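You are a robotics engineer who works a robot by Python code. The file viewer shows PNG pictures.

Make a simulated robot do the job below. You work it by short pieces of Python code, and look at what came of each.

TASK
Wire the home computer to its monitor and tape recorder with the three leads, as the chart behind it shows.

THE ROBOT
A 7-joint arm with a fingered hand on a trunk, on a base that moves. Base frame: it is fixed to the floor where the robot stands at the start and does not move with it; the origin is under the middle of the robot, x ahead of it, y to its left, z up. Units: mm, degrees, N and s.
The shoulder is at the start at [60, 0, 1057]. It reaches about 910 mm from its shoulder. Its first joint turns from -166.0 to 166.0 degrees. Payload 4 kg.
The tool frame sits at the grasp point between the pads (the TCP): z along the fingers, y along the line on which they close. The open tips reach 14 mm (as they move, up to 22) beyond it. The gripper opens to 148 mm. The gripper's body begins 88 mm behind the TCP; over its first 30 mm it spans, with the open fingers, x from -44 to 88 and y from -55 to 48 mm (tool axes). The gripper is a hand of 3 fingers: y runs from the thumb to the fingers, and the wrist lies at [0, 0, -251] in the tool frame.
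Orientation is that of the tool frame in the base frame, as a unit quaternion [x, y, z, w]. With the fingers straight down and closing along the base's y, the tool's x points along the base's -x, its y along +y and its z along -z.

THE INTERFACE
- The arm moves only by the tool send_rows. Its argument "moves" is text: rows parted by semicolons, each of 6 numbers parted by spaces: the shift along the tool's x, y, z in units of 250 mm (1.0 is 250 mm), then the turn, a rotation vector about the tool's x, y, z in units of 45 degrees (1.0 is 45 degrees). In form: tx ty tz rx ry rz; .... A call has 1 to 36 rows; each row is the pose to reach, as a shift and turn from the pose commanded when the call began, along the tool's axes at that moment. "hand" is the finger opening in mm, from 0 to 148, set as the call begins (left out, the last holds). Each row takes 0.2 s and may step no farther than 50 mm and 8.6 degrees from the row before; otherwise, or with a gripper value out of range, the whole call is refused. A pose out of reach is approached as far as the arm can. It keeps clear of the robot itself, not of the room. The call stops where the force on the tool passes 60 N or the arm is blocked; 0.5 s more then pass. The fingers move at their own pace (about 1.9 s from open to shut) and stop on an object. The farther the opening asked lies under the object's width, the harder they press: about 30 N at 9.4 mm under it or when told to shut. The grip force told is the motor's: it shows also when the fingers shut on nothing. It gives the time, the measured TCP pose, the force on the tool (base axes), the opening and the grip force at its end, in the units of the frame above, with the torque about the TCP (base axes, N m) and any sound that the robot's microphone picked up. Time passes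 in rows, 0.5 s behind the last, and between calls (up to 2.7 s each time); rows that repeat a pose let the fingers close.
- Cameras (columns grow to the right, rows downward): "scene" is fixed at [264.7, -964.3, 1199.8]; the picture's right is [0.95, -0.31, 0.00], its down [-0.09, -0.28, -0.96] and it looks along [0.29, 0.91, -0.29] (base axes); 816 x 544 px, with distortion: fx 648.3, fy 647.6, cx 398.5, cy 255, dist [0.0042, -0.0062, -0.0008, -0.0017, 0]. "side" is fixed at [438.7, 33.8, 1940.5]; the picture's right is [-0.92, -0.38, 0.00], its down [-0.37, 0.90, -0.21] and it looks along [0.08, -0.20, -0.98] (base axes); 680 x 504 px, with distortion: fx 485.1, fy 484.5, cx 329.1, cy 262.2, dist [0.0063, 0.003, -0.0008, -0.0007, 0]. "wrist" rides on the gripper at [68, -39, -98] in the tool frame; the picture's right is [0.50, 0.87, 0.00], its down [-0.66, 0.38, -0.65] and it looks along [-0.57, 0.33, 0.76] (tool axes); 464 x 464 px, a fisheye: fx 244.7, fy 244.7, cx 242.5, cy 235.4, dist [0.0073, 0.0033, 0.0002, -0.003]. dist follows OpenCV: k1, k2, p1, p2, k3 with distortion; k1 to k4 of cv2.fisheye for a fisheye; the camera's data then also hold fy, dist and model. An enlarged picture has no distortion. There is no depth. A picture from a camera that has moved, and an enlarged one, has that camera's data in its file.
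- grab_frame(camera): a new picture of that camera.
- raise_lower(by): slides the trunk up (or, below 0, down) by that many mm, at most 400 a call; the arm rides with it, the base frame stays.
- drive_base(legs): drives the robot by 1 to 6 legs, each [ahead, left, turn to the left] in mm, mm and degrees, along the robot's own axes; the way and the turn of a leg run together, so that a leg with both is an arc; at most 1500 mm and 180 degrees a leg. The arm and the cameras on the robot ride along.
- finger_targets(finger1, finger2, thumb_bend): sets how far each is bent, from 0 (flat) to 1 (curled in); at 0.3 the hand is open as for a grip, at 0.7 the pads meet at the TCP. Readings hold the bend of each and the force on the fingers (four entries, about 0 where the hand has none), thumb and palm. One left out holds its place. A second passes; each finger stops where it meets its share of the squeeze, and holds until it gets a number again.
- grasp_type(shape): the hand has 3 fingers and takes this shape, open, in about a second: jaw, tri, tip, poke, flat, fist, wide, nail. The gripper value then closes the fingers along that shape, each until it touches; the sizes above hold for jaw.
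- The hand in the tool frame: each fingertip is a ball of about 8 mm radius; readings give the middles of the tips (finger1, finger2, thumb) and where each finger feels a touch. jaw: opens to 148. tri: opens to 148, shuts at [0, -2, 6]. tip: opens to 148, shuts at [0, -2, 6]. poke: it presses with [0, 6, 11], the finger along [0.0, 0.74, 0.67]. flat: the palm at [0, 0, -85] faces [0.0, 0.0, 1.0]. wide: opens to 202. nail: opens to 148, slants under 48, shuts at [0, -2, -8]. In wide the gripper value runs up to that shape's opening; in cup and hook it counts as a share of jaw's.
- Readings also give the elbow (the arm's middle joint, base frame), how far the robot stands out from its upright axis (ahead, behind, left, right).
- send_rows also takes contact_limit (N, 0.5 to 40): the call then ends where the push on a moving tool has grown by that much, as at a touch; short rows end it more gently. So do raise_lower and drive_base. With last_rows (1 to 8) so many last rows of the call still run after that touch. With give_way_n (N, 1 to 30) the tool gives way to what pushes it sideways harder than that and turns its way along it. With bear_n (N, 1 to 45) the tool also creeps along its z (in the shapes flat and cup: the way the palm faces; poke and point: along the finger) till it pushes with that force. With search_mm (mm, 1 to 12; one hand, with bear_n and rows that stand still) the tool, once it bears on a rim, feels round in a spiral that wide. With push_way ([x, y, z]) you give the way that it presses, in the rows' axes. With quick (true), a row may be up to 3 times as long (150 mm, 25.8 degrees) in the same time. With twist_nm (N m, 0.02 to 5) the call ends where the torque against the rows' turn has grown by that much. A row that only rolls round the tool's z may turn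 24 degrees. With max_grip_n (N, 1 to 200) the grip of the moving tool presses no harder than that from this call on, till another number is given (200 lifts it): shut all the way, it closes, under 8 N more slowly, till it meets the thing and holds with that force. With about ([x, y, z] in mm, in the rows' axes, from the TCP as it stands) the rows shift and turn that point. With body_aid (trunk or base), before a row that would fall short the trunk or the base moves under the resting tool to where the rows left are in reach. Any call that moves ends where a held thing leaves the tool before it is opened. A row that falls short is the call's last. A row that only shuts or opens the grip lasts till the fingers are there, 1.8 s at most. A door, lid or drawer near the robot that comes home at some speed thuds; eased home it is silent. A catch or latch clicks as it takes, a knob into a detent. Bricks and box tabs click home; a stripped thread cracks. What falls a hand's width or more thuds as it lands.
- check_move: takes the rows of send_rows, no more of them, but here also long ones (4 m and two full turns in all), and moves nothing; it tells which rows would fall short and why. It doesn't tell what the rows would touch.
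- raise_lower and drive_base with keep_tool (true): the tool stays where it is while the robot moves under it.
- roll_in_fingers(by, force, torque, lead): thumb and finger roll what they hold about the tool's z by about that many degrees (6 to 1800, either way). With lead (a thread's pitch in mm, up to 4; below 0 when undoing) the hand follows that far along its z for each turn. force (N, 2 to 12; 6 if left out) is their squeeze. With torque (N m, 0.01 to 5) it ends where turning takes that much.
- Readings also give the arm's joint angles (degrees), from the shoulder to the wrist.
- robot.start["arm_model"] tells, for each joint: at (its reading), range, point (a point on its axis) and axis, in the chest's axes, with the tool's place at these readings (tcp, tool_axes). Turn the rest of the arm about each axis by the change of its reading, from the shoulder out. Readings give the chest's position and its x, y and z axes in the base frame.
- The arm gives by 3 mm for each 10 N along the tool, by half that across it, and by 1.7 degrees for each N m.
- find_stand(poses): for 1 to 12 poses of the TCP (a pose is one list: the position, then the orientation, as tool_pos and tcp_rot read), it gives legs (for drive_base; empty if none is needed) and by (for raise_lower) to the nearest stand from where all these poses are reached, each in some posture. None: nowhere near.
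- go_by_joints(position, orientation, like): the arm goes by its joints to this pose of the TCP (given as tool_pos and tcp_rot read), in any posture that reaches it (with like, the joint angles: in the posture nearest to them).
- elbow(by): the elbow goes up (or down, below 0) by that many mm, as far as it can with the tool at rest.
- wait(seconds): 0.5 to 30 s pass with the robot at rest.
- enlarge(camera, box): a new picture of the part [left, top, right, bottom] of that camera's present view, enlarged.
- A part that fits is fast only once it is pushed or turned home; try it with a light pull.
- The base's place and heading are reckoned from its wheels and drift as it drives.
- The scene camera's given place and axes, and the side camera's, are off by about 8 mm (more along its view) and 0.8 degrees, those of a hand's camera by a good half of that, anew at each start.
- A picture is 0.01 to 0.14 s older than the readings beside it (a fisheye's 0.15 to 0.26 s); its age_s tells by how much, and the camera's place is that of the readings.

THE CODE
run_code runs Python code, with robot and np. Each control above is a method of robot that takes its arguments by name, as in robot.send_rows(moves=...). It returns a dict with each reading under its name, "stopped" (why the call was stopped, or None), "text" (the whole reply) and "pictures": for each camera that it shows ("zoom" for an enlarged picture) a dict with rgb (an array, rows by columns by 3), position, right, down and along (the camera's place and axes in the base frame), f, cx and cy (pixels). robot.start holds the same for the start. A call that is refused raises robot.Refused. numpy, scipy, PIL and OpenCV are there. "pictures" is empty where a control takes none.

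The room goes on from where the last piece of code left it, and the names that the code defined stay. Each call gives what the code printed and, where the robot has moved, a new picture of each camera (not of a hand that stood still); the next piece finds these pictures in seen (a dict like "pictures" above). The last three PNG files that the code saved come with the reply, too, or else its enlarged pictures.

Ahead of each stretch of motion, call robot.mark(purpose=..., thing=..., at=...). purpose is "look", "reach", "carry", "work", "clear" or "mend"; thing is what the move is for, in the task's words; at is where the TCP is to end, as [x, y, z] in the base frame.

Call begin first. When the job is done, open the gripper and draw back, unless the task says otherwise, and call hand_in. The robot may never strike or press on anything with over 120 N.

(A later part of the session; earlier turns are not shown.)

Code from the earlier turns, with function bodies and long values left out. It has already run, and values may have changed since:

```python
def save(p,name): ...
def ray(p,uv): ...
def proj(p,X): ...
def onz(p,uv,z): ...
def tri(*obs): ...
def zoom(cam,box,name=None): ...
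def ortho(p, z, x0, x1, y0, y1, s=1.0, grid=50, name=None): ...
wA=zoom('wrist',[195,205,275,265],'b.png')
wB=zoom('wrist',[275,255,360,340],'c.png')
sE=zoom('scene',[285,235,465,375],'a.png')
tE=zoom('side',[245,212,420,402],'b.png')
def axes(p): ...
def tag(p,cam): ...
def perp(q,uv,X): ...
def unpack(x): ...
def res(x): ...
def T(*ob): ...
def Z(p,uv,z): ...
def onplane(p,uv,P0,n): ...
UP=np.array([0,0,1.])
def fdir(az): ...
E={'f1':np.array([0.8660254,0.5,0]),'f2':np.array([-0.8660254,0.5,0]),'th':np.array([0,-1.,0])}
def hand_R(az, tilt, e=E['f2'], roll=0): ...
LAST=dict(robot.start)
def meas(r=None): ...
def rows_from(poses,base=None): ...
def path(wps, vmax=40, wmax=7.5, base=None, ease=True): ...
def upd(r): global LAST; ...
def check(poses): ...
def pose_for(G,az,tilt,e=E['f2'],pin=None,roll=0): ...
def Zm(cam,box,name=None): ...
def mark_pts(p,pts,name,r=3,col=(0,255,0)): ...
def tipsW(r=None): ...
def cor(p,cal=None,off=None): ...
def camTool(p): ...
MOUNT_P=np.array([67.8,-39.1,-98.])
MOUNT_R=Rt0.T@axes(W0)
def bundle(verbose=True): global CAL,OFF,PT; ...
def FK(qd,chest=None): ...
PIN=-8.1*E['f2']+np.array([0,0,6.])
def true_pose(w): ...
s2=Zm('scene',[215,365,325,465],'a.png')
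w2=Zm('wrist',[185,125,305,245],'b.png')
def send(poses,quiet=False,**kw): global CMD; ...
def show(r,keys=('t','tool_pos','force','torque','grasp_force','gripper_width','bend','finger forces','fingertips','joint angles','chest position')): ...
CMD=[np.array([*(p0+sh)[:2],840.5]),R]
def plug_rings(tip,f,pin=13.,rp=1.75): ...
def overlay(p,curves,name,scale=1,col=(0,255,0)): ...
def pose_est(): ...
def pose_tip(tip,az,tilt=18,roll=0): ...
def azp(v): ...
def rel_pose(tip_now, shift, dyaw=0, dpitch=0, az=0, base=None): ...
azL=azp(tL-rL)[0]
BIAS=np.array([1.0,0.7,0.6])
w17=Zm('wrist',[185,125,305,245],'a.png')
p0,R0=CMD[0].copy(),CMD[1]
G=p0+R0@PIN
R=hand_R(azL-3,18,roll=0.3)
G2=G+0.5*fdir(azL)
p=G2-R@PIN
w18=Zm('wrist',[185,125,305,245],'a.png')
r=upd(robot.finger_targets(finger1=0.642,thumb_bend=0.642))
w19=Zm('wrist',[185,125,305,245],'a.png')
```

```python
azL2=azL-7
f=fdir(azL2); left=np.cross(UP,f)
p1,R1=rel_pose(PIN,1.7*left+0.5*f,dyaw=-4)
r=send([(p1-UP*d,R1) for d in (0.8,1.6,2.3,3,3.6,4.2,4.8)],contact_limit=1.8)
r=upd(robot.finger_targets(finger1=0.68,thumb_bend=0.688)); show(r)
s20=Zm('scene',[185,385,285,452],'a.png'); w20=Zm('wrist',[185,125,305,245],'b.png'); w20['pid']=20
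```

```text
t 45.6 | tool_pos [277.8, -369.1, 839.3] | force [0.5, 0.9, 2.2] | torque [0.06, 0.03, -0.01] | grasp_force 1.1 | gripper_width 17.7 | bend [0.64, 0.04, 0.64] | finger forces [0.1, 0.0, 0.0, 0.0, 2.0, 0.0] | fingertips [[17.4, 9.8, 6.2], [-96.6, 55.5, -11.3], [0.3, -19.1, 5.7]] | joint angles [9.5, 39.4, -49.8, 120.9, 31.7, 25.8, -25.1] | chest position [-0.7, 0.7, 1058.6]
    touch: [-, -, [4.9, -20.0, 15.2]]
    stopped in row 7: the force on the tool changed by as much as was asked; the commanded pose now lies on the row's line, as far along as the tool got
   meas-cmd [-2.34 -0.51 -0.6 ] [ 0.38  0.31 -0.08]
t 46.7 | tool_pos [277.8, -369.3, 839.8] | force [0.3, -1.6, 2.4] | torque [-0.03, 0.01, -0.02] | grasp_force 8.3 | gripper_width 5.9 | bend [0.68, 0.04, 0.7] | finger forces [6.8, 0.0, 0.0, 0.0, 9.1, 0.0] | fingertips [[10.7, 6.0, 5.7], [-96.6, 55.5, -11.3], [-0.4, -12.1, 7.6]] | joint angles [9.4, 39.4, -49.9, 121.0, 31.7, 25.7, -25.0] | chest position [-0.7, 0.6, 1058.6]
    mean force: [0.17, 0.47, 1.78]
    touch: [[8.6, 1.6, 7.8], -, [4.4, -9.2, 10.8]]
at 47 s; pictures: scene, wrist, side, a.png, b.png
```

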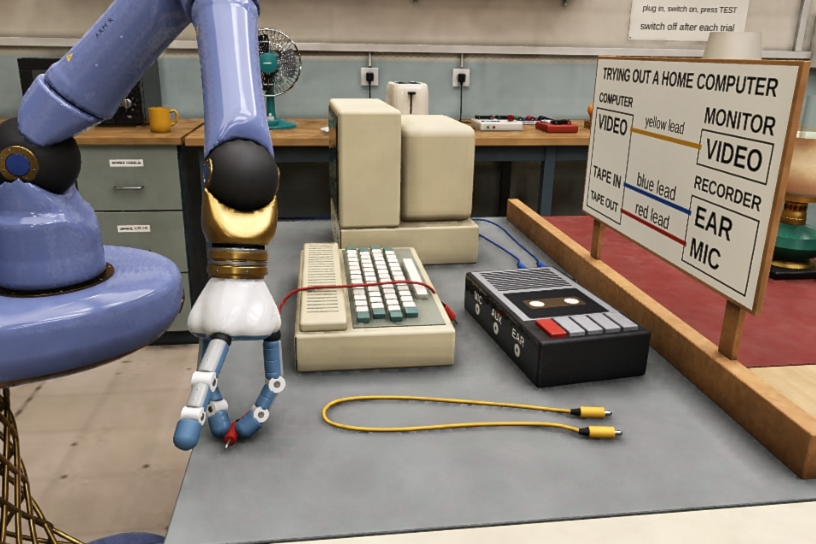

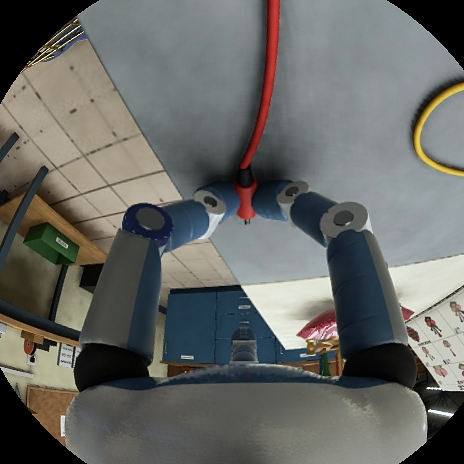

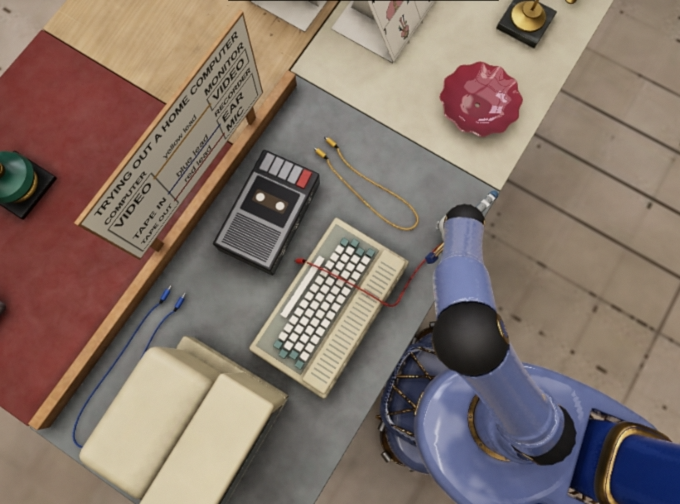

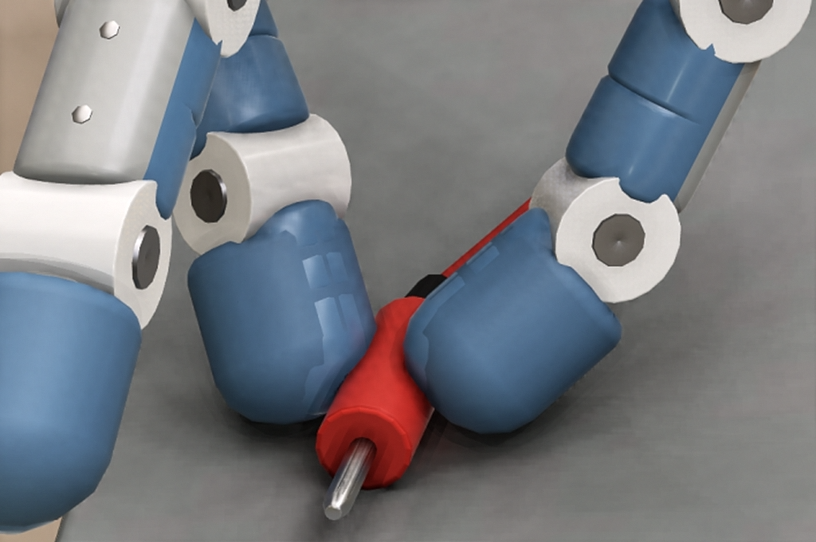

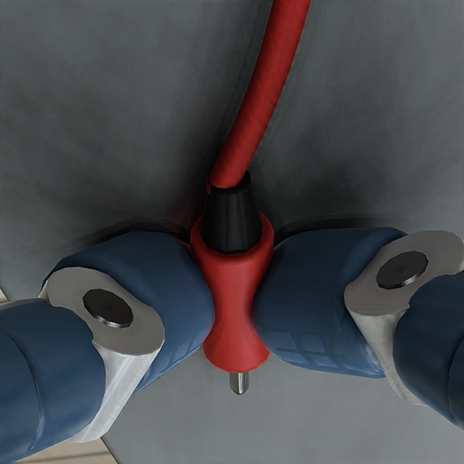

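```python
a=np.radians(-10.2); nC=fdir(-10.2)
cb=T((sE,(100,388)),(tE,(542,131)))[0]; cf=T((sE,(121,58)),(tE,(319,495)))[0]; print(cb,cf,azp(cf-cb))
SOCK={}
for nm,p,uv in [('OUT',wA,(196,211)),('IN',wA,(372,322)),('SOUND',wB,(49,60)),('VID',wB,(144,119))]:
    SOCK[nm]=onplane(p,uv,cb-1.2*nC,nC); print(nm,SOCK[nm])
robot.mark(purpose='carry',thing='red lead, second plug to the computer TAPE OUT socket',at=[358,-186,856])
p0,R0=CMD[0].copy(),CMD[1]
wps=[(p0+UP*14,R0),pose_for([290,-325,865],-88,18),pose_for([312,-235,865],-38,18)]
pa=path(wps,vmax=20,wmax=6); print(len(pa))
r=send(pa)
s21=Zm('scene',[170,270,350,420],'a.png')
```

```text
[ 365.2 -247.2  870.1] [427.9 100.9 867.9] (np.float64(79.79), np.float64(-0.36))
OUT [ 374.3  -189.85  841.47]
IN [ 389.32 -106.4   841.9 ]
SOUND [404.32 -23.01 841.85]
VID [417.64  51.   841.45]
16
t 47.9 | tool_pos [280.2, -368.7, 851.2] | force [0.1, -0.1, 0.0] | torque [0.0, -0.04, 0.01] | grasp_force 0.0 | gripper_width 1.6 | bend [0.68, 0.04, 0.7] | finger forces [0.0, 0.0, 0.1, 0.0, 0.0, 0.0] | fingertips [[9.8, 5.5, 5.9], [-96.6, 55.5, -11.3], [-0.3, -7.2, 6.8]] | joint angles [8.6, 37.4, -50.8, 121.4, 29.8, 26.3, -26.1] | chest position [-1.0, 0.8, 1058.6]
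    stopped in row 3: the held thing left the tool; the commanded pose is now the measured one
   meas-cmd [-1.  -0.7 -0.6] [0. 0. 0.]
at 48 s; pictures: scene, wrist, side, a.png
```

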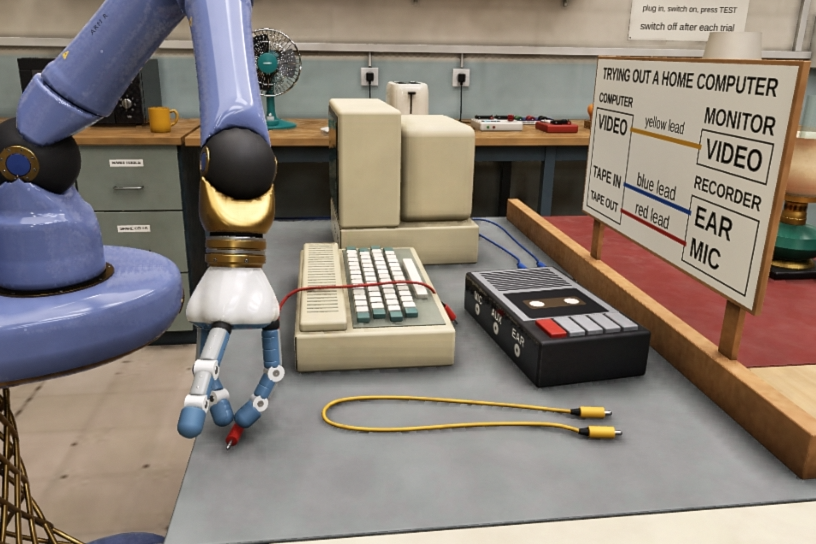

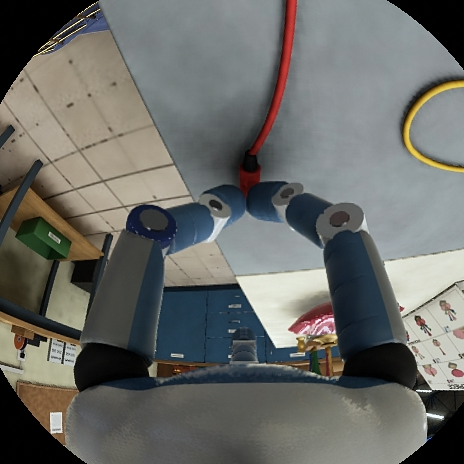

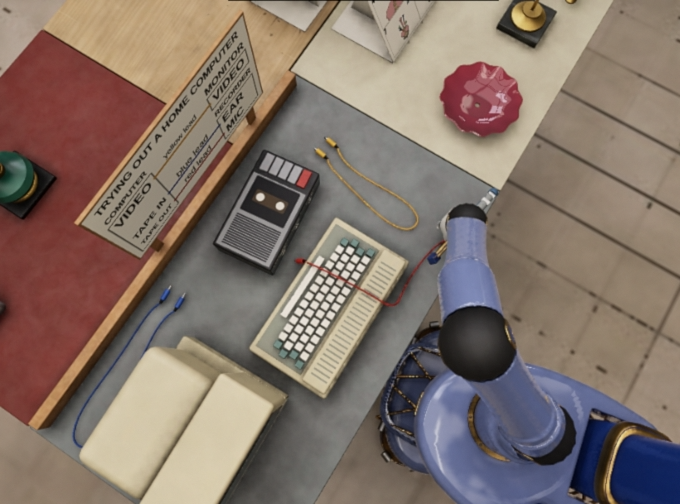

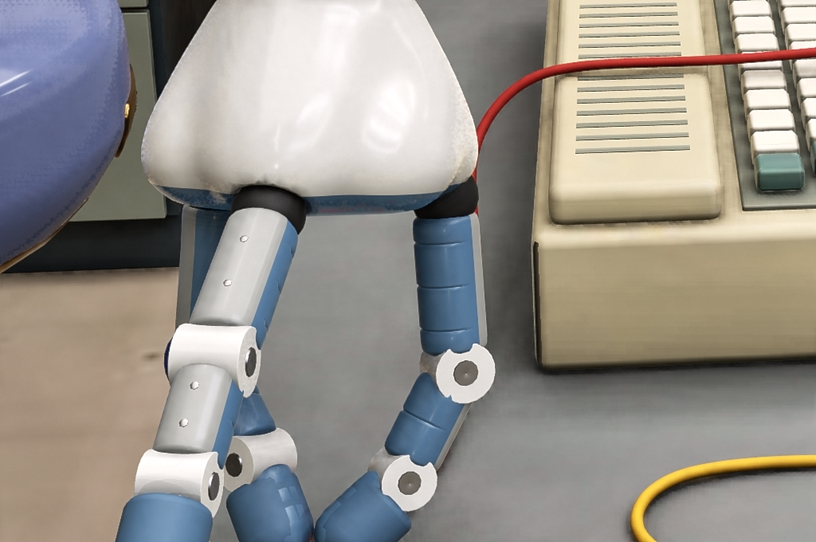

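```python
robot.mark(purpose='mend',thing='red lead, second plug',at=[279,-368,830])
p0,R0=CMD[0].copy(),CMD[1]
r=send([(p0+UP*6,R0),(p0+UP*16,R0),(p0+UP*20,R0)],quiet=True)
r=upd(robot.grasp_type(shape='nail')); show(r)
p0=CMD[0].copy()
r=send([(p0-UP*d,R0) for d in (0,0,0,2,5,8)],hand=24)
s22=Zm('scene',[165,340,315,455],'a.png'); w22=Zm('wrist',[165,105,325,265],'b.png'); w22['pid']=22
```

```text
t 49.8 | tool_pos [279.6, -369.4, 869.7] | force [1.1, 0.1, -0.3] | torque [0.02, 0.0, 0.01] | grasp_force 0.0 | gripper_width 144.9 | bend [0.31, 0.29, 0.31] | finger forces [0.1, 0.0, 0.0, 0.0, 0.0, 0.0] | fingertips [[70.0, 40.9, 6.8], [-72.5, 42.6, 5.8], [0.3, -81.1, 7.5]] | joint angles [6.0, 35.5, -54.1, 120.8, 27.4, 29.2, -24.6] | chest position [-0.6, 0.6, 1058.5]
t 53.7 | tool_pos [279.7, -366.7, 863.0] | force [-0.1, -0.5, -0.8] | torque [0.0, 0.01, 0.01] | grasp_force 0.0 | gripper_width 23.4 | bend [0.69, 0.69, 0.57] | finger forces [0.0, 0.0, 0.1, 0.0, 0.0, 0.1] | fingertips [[17.1, 9.9, -8.0], [-16.3, 10.0, -7.7], [0.0, -19.5, -8.1]] | joint angles [7.0, 36.2, -52.7, 121.3, 28.3, 27.8, -25.0] | chest position [-0.6, 0.6, 1058.5]
   meas-cmd [-1.5  1.3 -0.8] [0. 0. 0.]
at 54 s; pictures: scene, wrist, side, a.png, b.png
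```

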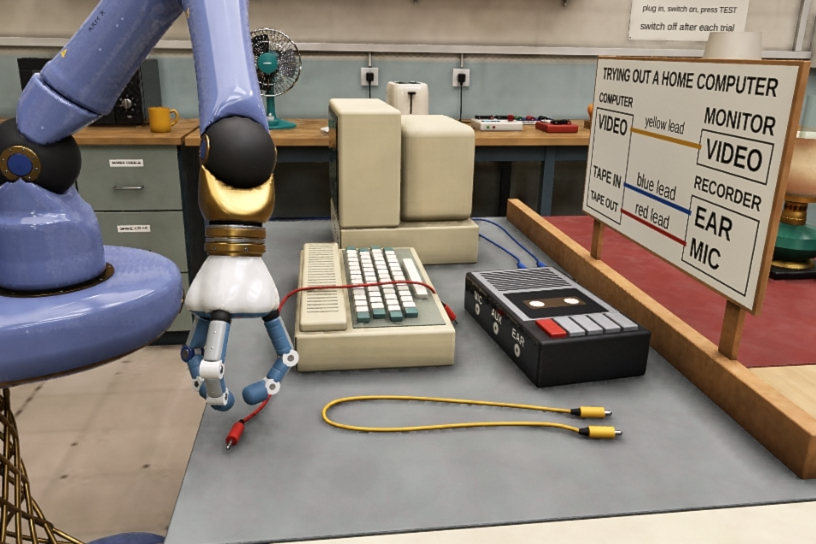

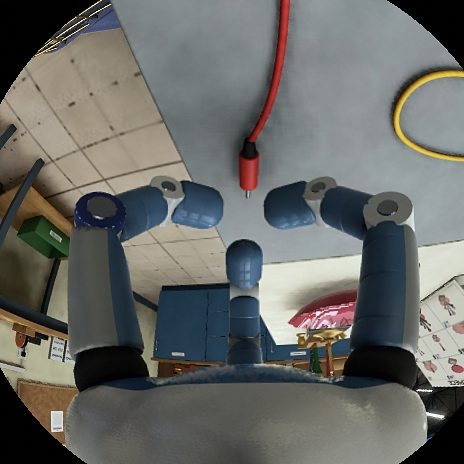

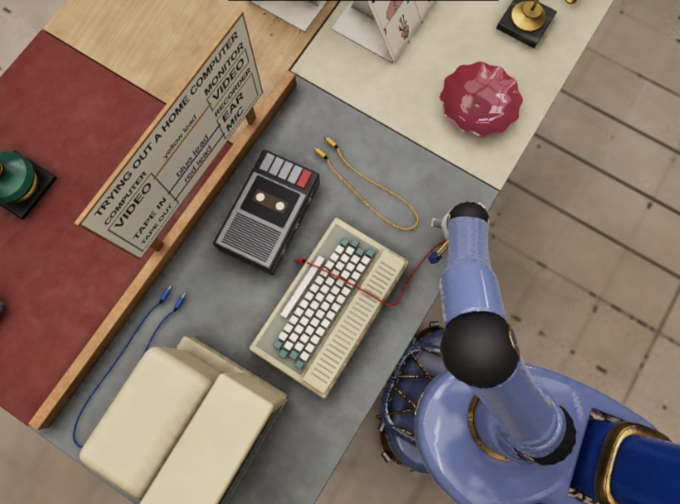

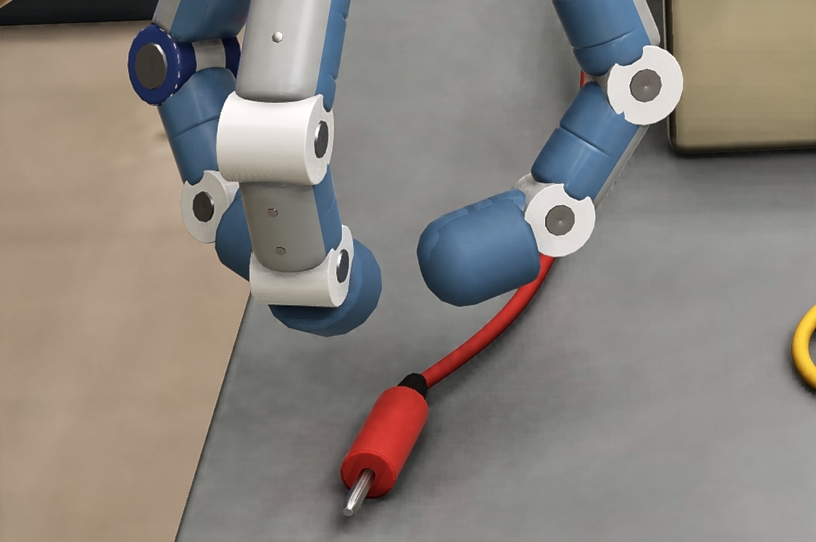

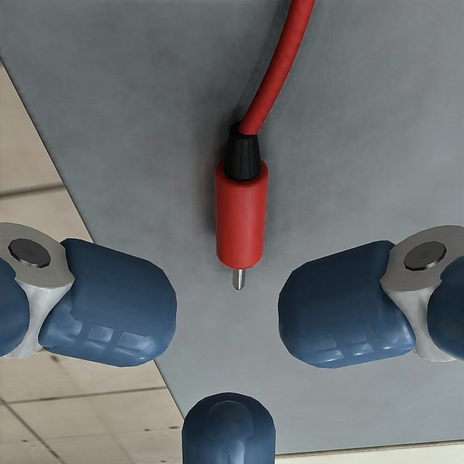

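```python
def hub(p,uv,pose,fing,off):
    pT,RT=pose; e=E[fing]; l=np.cross([0,0,1.],e)
    X=onplane(p,uv,pT+RT@(off*l),RT@l); x=RT.T@(X-pT); return round(x@e,1),round(x[2],1)
po=(CMD[0]-BIAS,CMD[1])
print('nail f1 (scene, front hub)',[hub(s22,uv,po,'f1',o) for uv,o in [((645,85),10),((560,220),9),((459,260),0),((470,305),0),((417,250),0)]])
print('nail f1 (wrist, rear hub)',hub(w22,(425,256),camTool(w22),'f1',-9.5),'thumb',hub(w22,(29,252),camTool(w22),'th',9.5))
print('jaw f1 (wrist)',hub(w19,(445,245),camTool(w19),'f1',-9.5),'thumb',hub(w19,(42,286),camTool(w19),'th',9.5))
print('jaw f1 (scene)',[hub(s2,uv,camTool(w2),'f1',o) for uv,o in [((677,41),10),((622,212),9),((538,300),0)]])
print('jaw th (scene)',[hub(s2,uv,camTool(w2),'th',o) for uv,o in [((155,62),-11),((244,209),-9)]])
s23=Zm('scene',[200,375,290,435],'a.png'); w23=Zm('wrist',[205,190,325,310],'b.png')
```

```text
nail f1 (scene, front hub) [(np.float64(57.8), np.float64(-41.7)), (np.float64(40.0), np.float64(-13.1)), (np.float64(20.7), np.float64(-3.9)), (np.float64(23.4), np.float64(6.1)), (np.float64(11.5), np.float64(-6.7))]
nail f1 (wrist, rear hub) (np.float64(40.2), np.float64(-14.4)) thumb (np.float64(41.3), np.float64(-14.2))
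jaw f1 (wrist) (np.float64(34.7), np.float64(-8.0)) thumb (np.float64(30.4), np.float64(-13.6))
jaw f1 (scene) [(np.float64(51.0), np.float64(-40.0)), (np.float64(38.8), np.float64(-8.5)), (np.float64(25.2), np.float64(7.7))]
jaw th (scene) [(np.float64(50.9), np.float64(-40.1)), (np.float64(32.3), np.float64(-13.0))]
at 54 s; pictures: a.png, b.png
```

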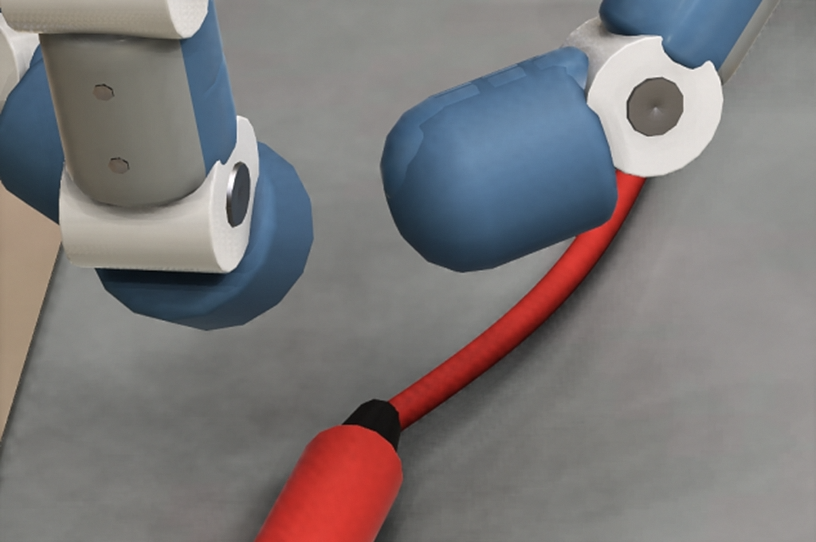

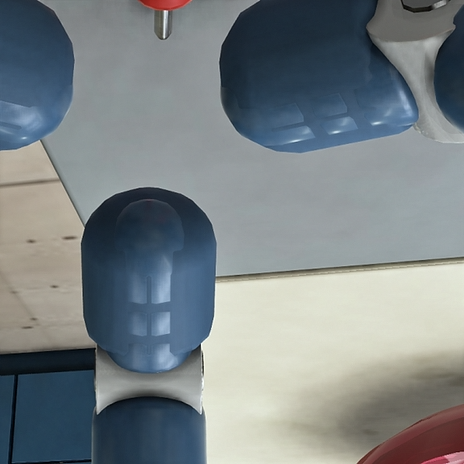

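```python
# wrist sightings are taken relative to the commanded pose, whose noise is smaller than that of the readings
def wcam(w,cmd=None):
    p,R=(CMD[0]-BIAS,CMD[1]) if cmd is None else cmd
    q=dict(w); A=R@MOUNT_R; q['position']=p+R@MOUNT_P; q['right'],q['down'],q['along']=A.T; q['pid']=None
    return q
ZT=820.5   # table height as the fingers find it
q=wcam(w22)
tL=Z(q,(238,287),ZT+6); rL=Z(q,(243,131),ZT+6); print(tL,rL,azp(tL-rL),np.linalg.norm(tL-rL))
print(T((s22,(349,513)),(q,(238,287))),T((s22,(415,381)),(q,(243,131))))
# lateral offset of the wrist camera against the fingers
mid=(np.array(LAST['fingertips'][0])+np.array(LAST['fingertips'][2]))/2
print(proj(cor(q),[CMD[0]-BIAS+CMD[1]@(-9.8*E['f2']+[0,0,-8])]),'seen mid',(177+278)/2)
```

```text
[ 273.8 -393.1  826.5] [ 290.8 -348.3  826.5] (np.float64(-110.78), np.float64(0.0)) 47.91701159296144
(array([ 273.4, -394.6,  825.1]), array([0.2, 0.2])) (array([ 290.7, -348.7,  825.9]), array([0.1, 0.1]))
[[229.48 329.41]] seen mid 227.5
at 54 s; pictures: none, as the robot has not moved
```

```python
PINN=-8.1*E['f2']+np.array([0,0,-8.])
azL=-110.7; G=np.array([290.8,-348.5,ZT+8])+22.5*fdir(azL)
p,R=pose_for(G+[0,0,7],azL,24,pin=PINN)
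r=send(path([(p+BIAS,R)],vmax=12),quiet=True)
p0=CMD[0].copy()
r=send([(p0-UP*d,R) for d in (2,3.5,5,6,7,8,9,10,11)],contact_limit=3)
s24=Zm('scene',[175,380,285,453],'a.png'); w24=Zm('wrist',[185,145,305,275],'b.png'); w24['pid']=24
pp,RR=meas(); print('tips z',tipsW()[:,2])
```

```text
t 56.6 | tool_pos [277.6, -379.7, 825.6] | force [-0.1, 0.3, 0.7] | torque [-0.01, -0.03, 0.02] | grasp_force 0.2 | gripper_width 23.7 | bend [0.69, 0.69, 0.57] | finger forces [0.2, 0.0, 0.1, 0.0, 0.8, 0.0] | fingertips [[17.1, 9.9, -8.0], [-16.3, 10.0, -7.7], [0.0, -19.5, -8.1]] | joint angles [7.6, 42.5, -49.0, 122.7, 30.9, 17.8, -23.3] | chest position [-0.7, 0.6, 1058.5]
    touch: [-, -, [5.1, -23.1, -1.0]]
    stopped in row 6: the force on the tool changed by as much as was asked; the commanded pose now lies on the row's line, as far along as the tool got
   meas-cmd [-2.48 -0.89 -0.6 ] [ 0.02 -0.17  0.16]
tips z [828.96 840.39 829.  ]
at 57 s; pictures: scene, wrist, side, a.png, b.png
```

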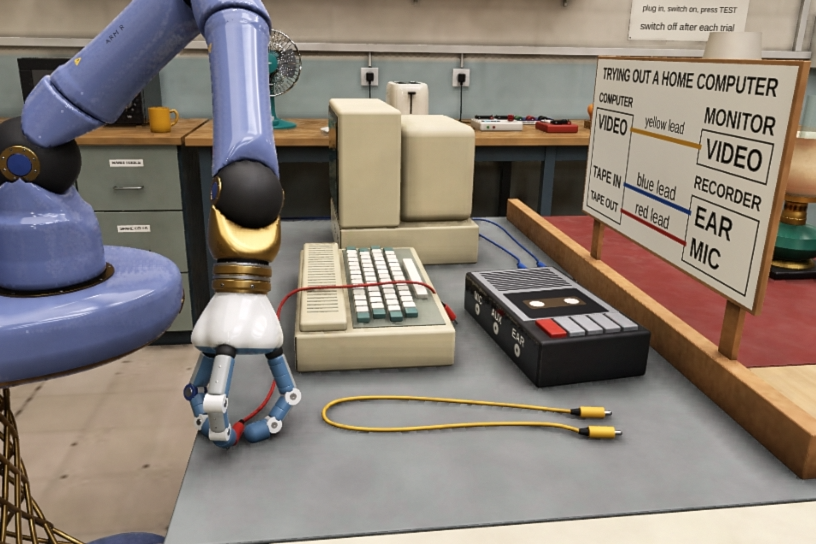

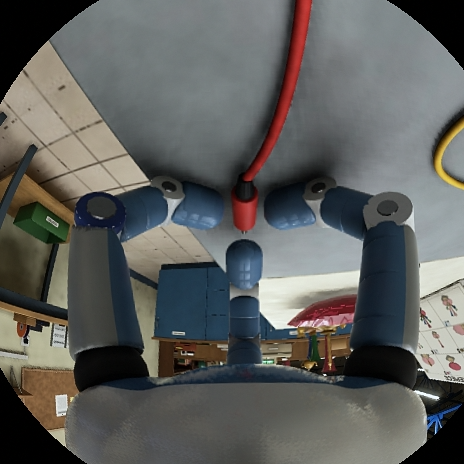

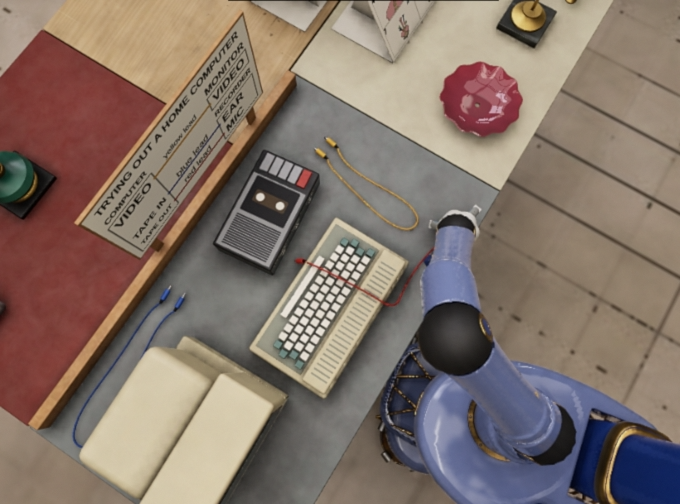

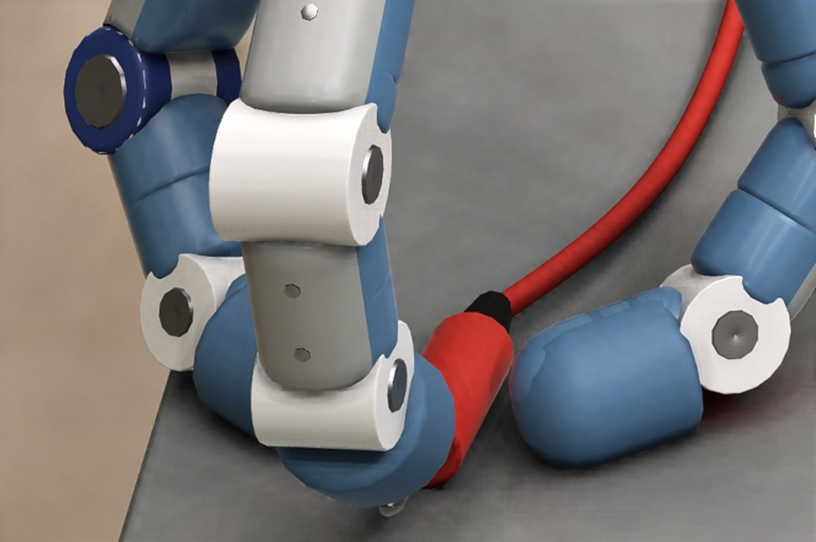

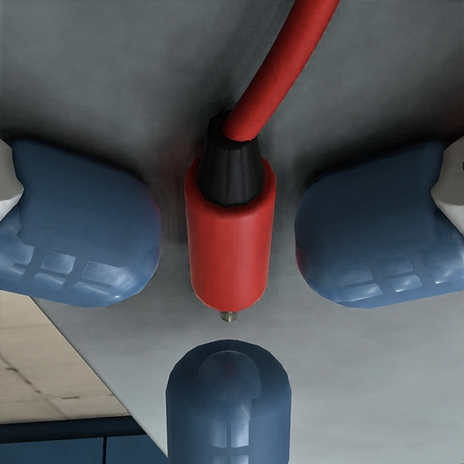

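```python
p0,R=CMD[0].copy(),CMD[1]
down=[float(v) for v in R.T@(-UP)]
r=send([(p0,R)]*5,hand=0,max_grip_n=8,bear_n=3,push_way=down)
s25=Zm('scene',[175,380,285,453],'a.png'); w25=Zm('wrist',[185,145,305,275],'b.png'); w25['pid']=25
print('tips z',tipsW()[:,2])
```

```text
t 58.8 | tool_pos [277.8, -379.1, 824.3] | force [0.7, -0.5, 4.7] | torque [0.01, -0.02, -0.02] | grasp_force 8.2 | gripper_width 9.2 | bend [0.73, 0.74, 0.6] | finger forces [8.0, 6.1, 0.0, 0.0, 8.0, 0.0] | fingertips [[10.3, 6.6, -8.1], [-9.1, 5.3, -8.9], [0.8, -12.8, -7.7]] | joint angles [7.8, 42.6, -48.8, 122.7, 31.0, 17.6, -23.3] | chest position [-0.8, 0.7, 1058.6]
    mean force: [-0.38, -0.15, 2.62]
    touch: [[7.5, 1.5, -3.1], [-3.7, 2.0, -6.0], [3.5, -10.0, -4.5]]
   meas-cmd [-1.  -0.7 -0.6] [0. 0. 0.]
tips z [829.45 836.71 828.43]
at 59 s; pictures: scene, wrist, side, a.png, b.png
```

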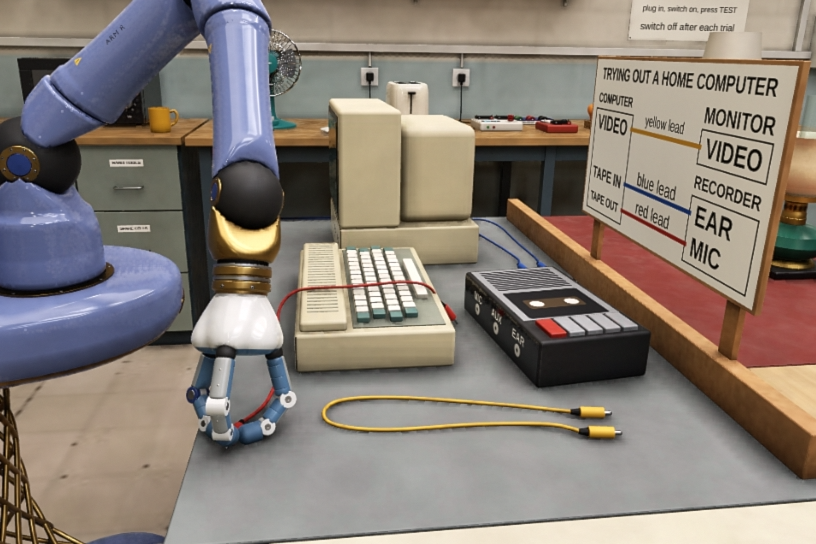

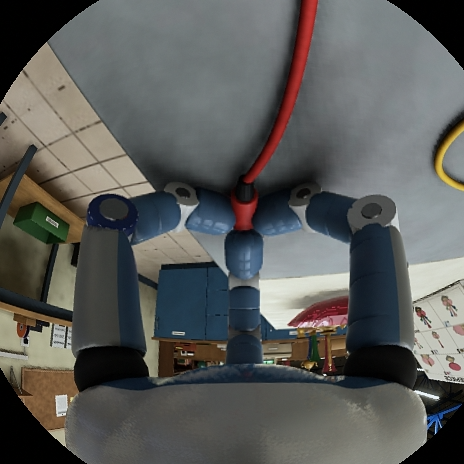

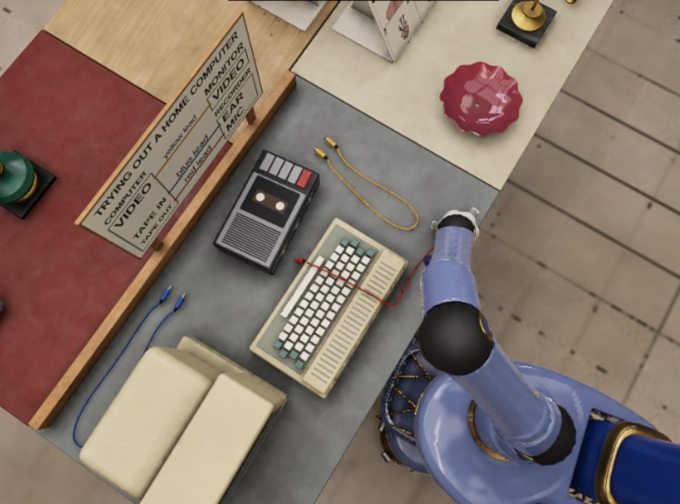

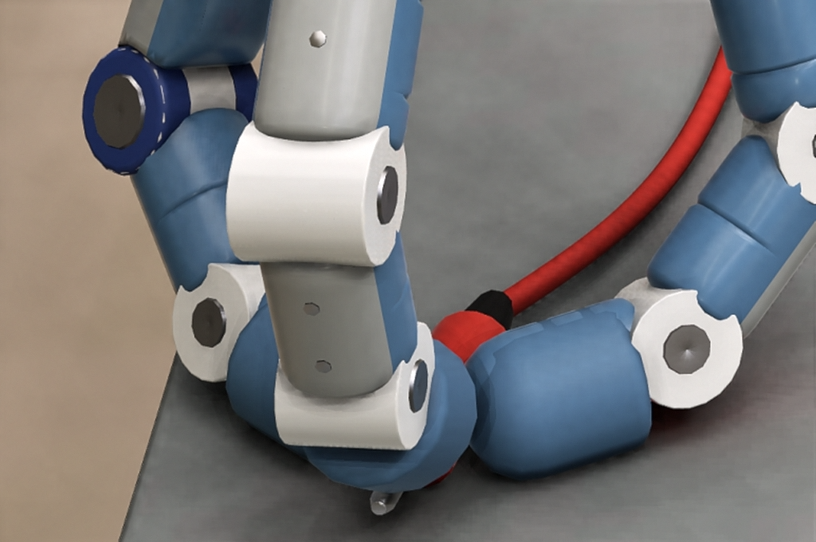

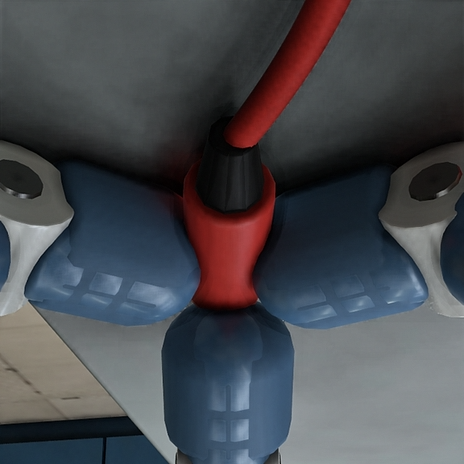

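```python
p0,R=CMD[0].copy(),CMD[1]
r=send([(p0+UP*d,R) for d in (3,8,12,12)])
s26=Zm('scene',[175,372,285,445],'a.png'); w26=Zm('wrist',[185,145,305,275],'b.png'); w26['pid']=26
```

```text
t 59.7 | tool_pos [277.7, -378.9, 835.3] | force [0.4, 0.5, -0.6] | torque [0.0, 0.0, 0.0] | grasp_force 7.3 | gripper_width 8.8 | bend [0.72, 0.74, 0.6] | finger forces [8.1, 5.0, 0.1, 0.1, 7.8, 0.1] | fingertips [[10.3, 6.6, -8.1], [-9.1, 5.3, -8.9], [0.8, -12.8, -7.7]] | joint angles [6.1, 41.5, -51.0, 122.7, 29.9, 19.2, -22.8] | chest position [-0.6, 0.6, 1058.5]
    touch: [[8.2, 1.0, -3.1], [-3.6, 1.7, -6.1], [3.4, -9.3, -4.3]]
   meas-cmd [-1.1 -0.5 -1.6] [0. 0. 0.]
at 60 s; pictures: scene, wrist, side, a.png, b.png
```

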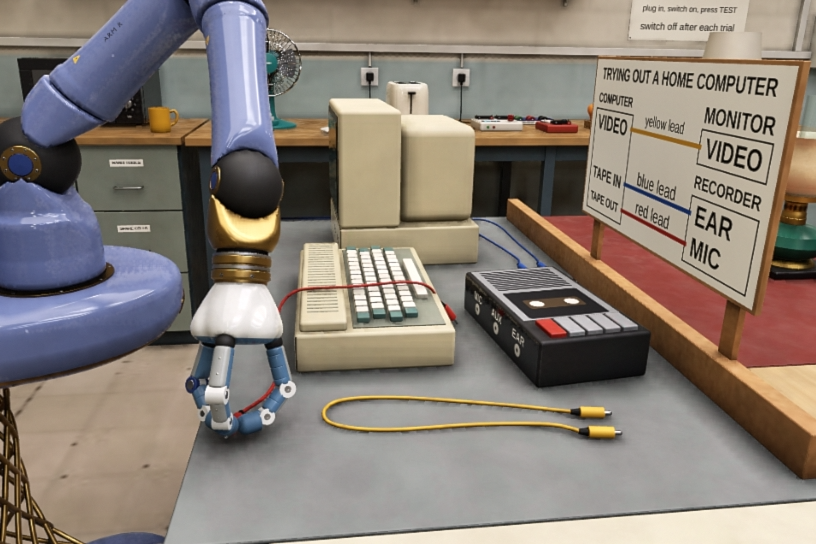

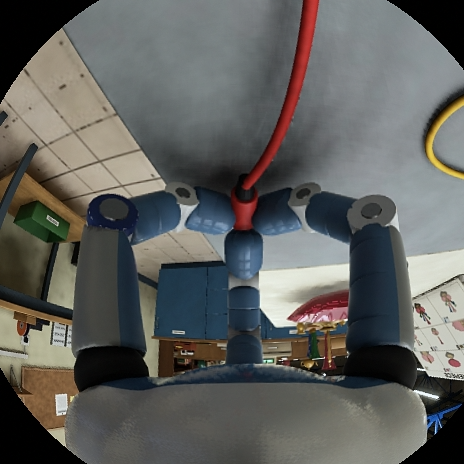

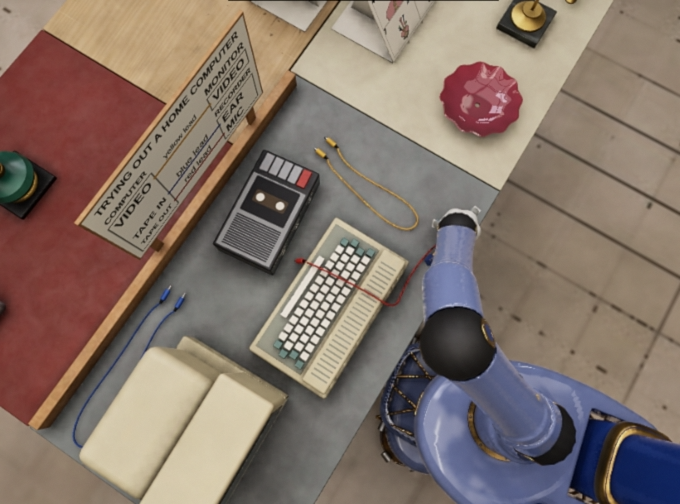

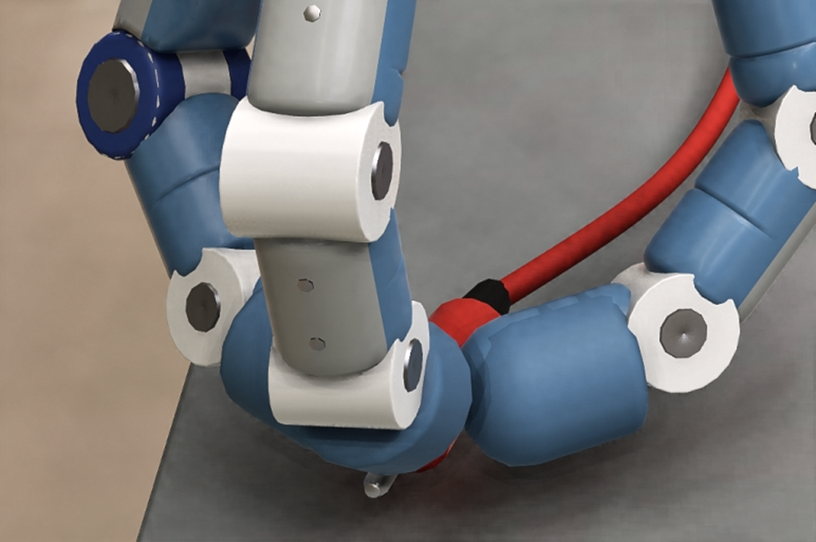

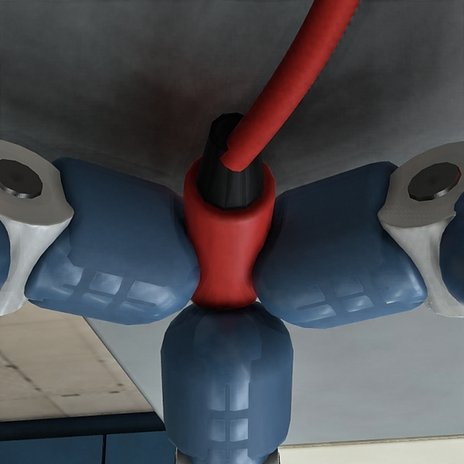

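```python
robot.mark(purpose='carry',thing='red lead, second plug to the computer TAPE OUT socket',at=[358,-186,845])
r=upd(robot.finger_targets(finger2=0.0)); show(r)
s27=Zm('scene',[150,340,300,460],'a.png'); w27=Zm('wrist',[185,145,305,275],'b.png'); w27['pid']=27
```

```text
t 61.0 | tool_pos [277.7, -378.9, 835.2] | force [0.1, -0.1, -0.1] | torque [0.03, 0.01, -0.03] | grasp_force 7.6 | gripper_width 7.0 | bend [0.73, 0.63, 0.61] | finger forces [8.1, 0.2, 0.1, 0.0, 8.0, 0.0] | fingertips [[8.1, 7.9, -8.3], [-21.6, 12.9, -1.9], [-0.2, -13.5, -9.2]] | joint angles [6.1, 41.5, -51.0, 122.7, 29.9, 19.2, -22.7] | chest position [-0.6, 0.6, 1058.5]
    mean force: [0.13, -0.11, -0.04]
    touch: [[7.0, 1.9, -4.7], -, [3.4, -8.2, -5.1]]
at 61 s; pictures: scene, wrist, side, a.png, b.png
```

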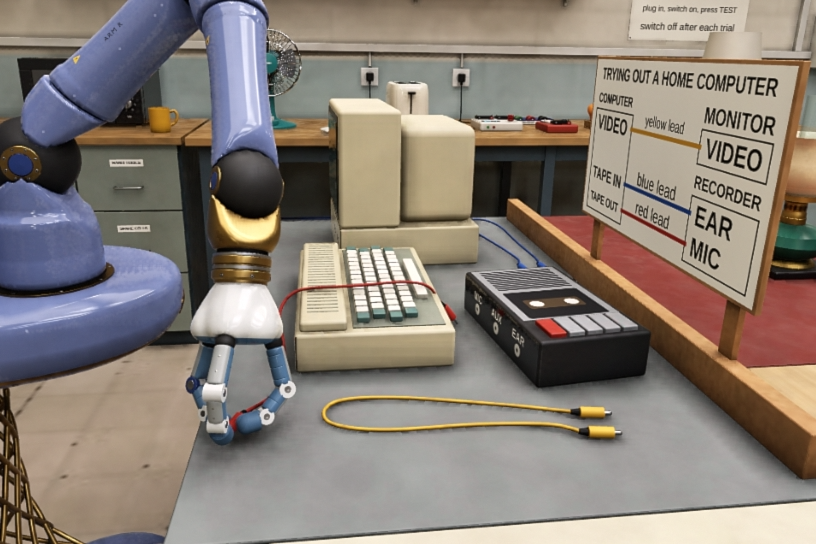

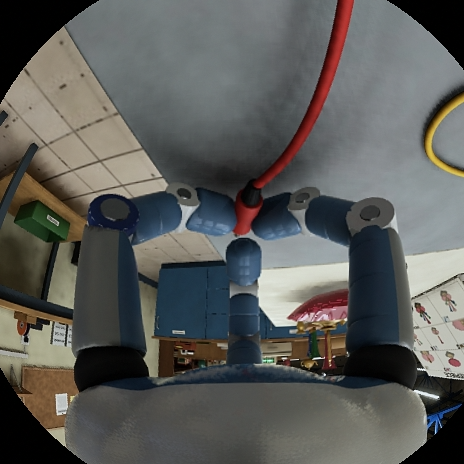

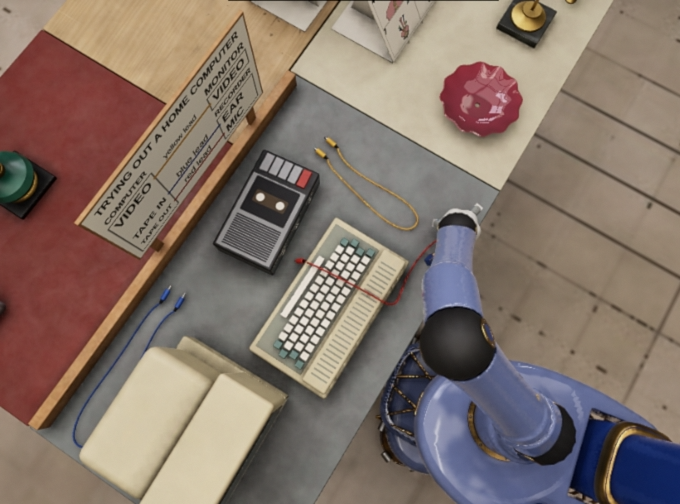

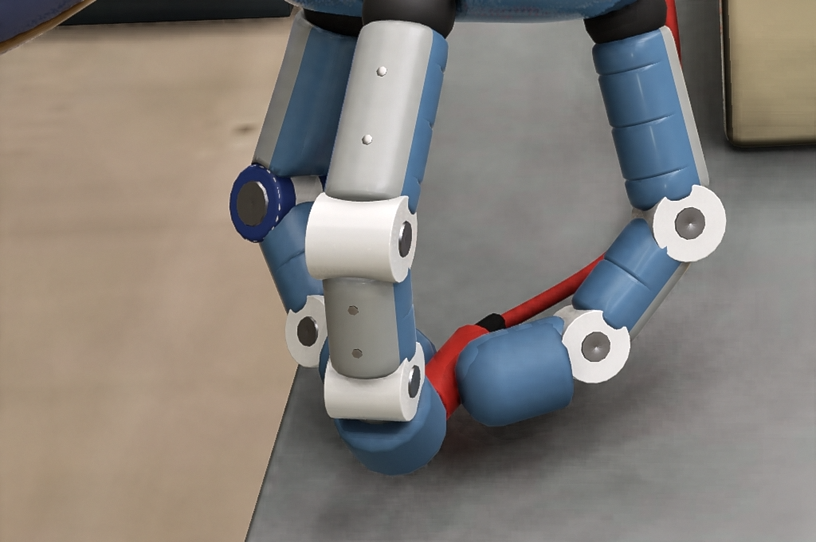

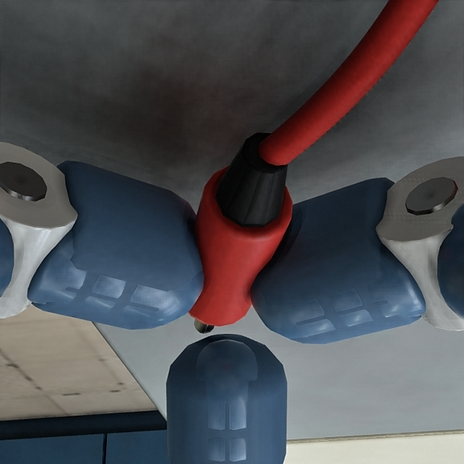

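```python
p0,R=CMD[0].copy(),CMD[1]
r=send([(p0+UP*d,R) for d in np.linspace(3,30,12)])
s28=Zm('scene',[140,300,320,450],'a.png'); w28=Zm('wrist',[185,145,305,275],'b.png'); w28['pid']=28
```

```text
t 63.7 | tool_pos [279.2, -379.9, 866.2] | force [0.2, 0.3, -0.3] | torque [-0.04, 0.01, -0.02] | grasp_force 8.1 | gripper_width 7.0 | bend [0.73, 0.6, 0.61] | finger forces [8.1, 0.0, 0.0, 0.1, 8.0, 0.1] | fingertips [[8.1, 7.9, -8.3], [-25.7, 15.2, -1.1], [-0.2, -13.5, -9.2]] | joint angles [2.2, 38.9, -56.2, 122.1, 26.8, 23.7, -21.3] | chest position [-0.7, 0.7, 1058.5]
    touch: [[6.6, 2.2, -5.3], -, [2.7, -7.6, -6.6]]
   meas-cmd [ 0.4 -1.5 -0.7] [-0.04  0.11 -0.02]
at 64 s; pictures: scene, wrist, side, a.png, b.png
```

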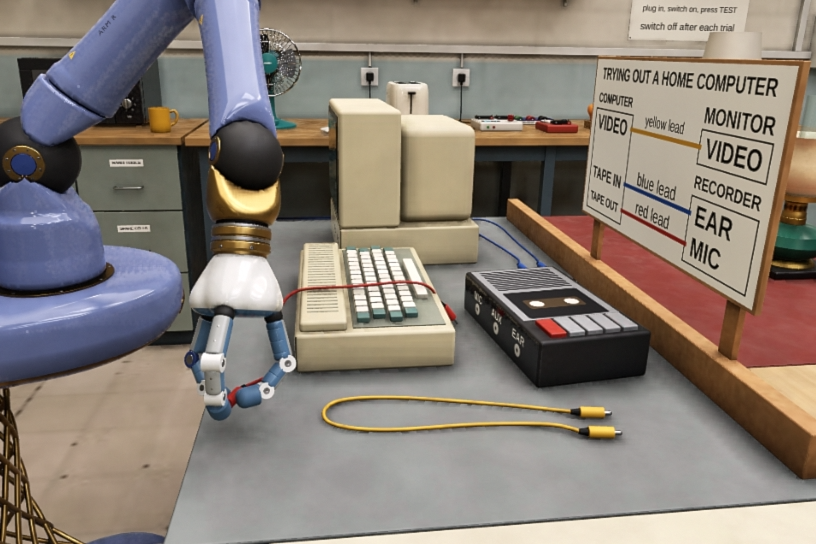

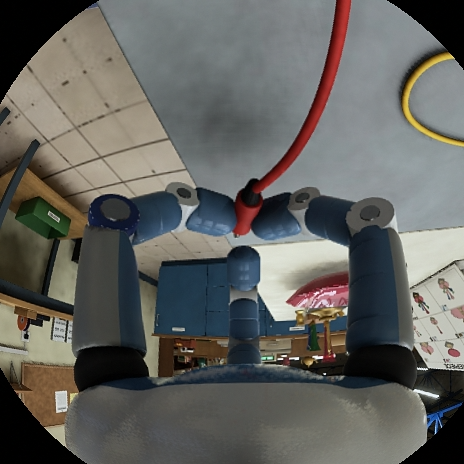

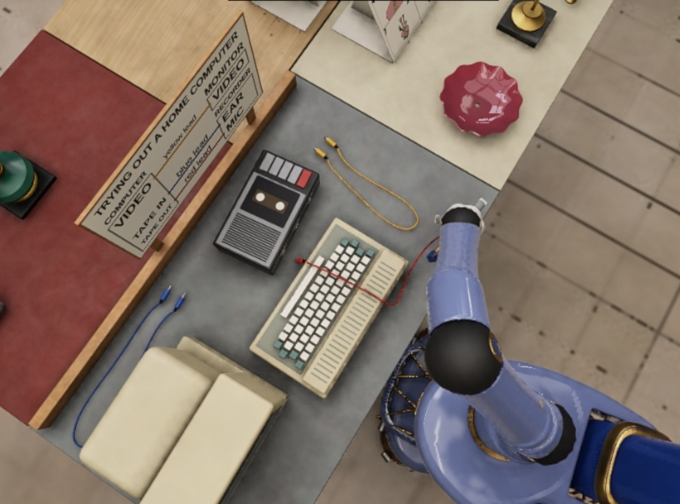

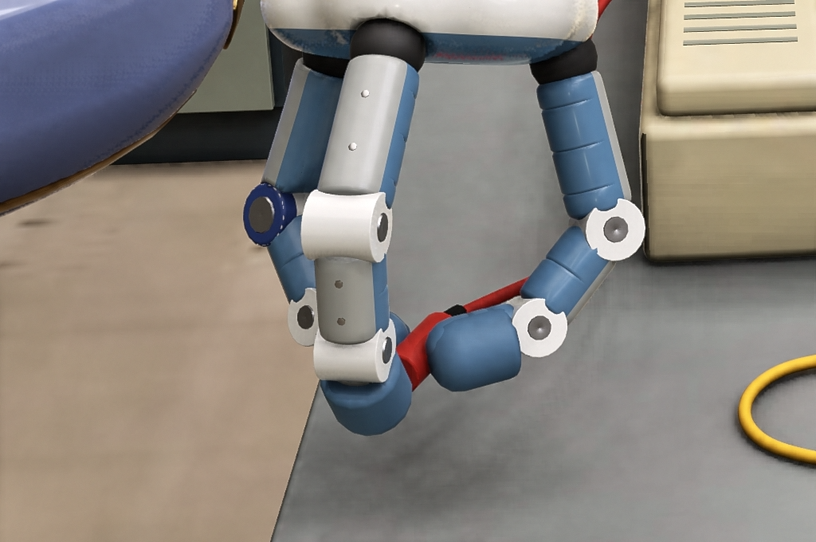

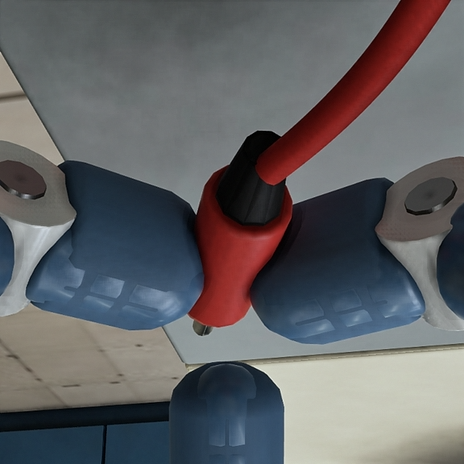

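```python
r=upd(robot.finger_targets(finger2=0.0)); show(r)
s29=Zm('scene',[120,300,320,450],'a.png'); w29=Zm('wrist',[185,145,305,275],'b.png'); w29['pid']=29
```

```text
t 65.0 | tool_pos [279.2, -380.1, 866.0] | force [-0.5, -0.1, 0.8] | torque [0.0, 0.03, -0.01] | grasp_force 8.2 | gripper_width 7.1 | bend [0.73, 0.47, 0.61] | finger forces [7.8, 0.0, 0.1, 0.0, 8.1, 0.0] | fingertips [[8.1, 7.9, -8.3], [-44.1, 24.9, 3.7], [-0.2, -13.5, -9.2]] | joint angles [2.2, 39.0, -56.2, 122.1, 26.8, 23.6, -21.3] | chest position [-0.6, 0.6, 1058.5]
    mean force: [0.13, -0.02, -0.22]
    touch: [[7.7, 2.1, -5.3], -, [2.5, -8.3, -5.1]]
at 65 s; pictures: scene, wrist, side, a.png, b.png
```

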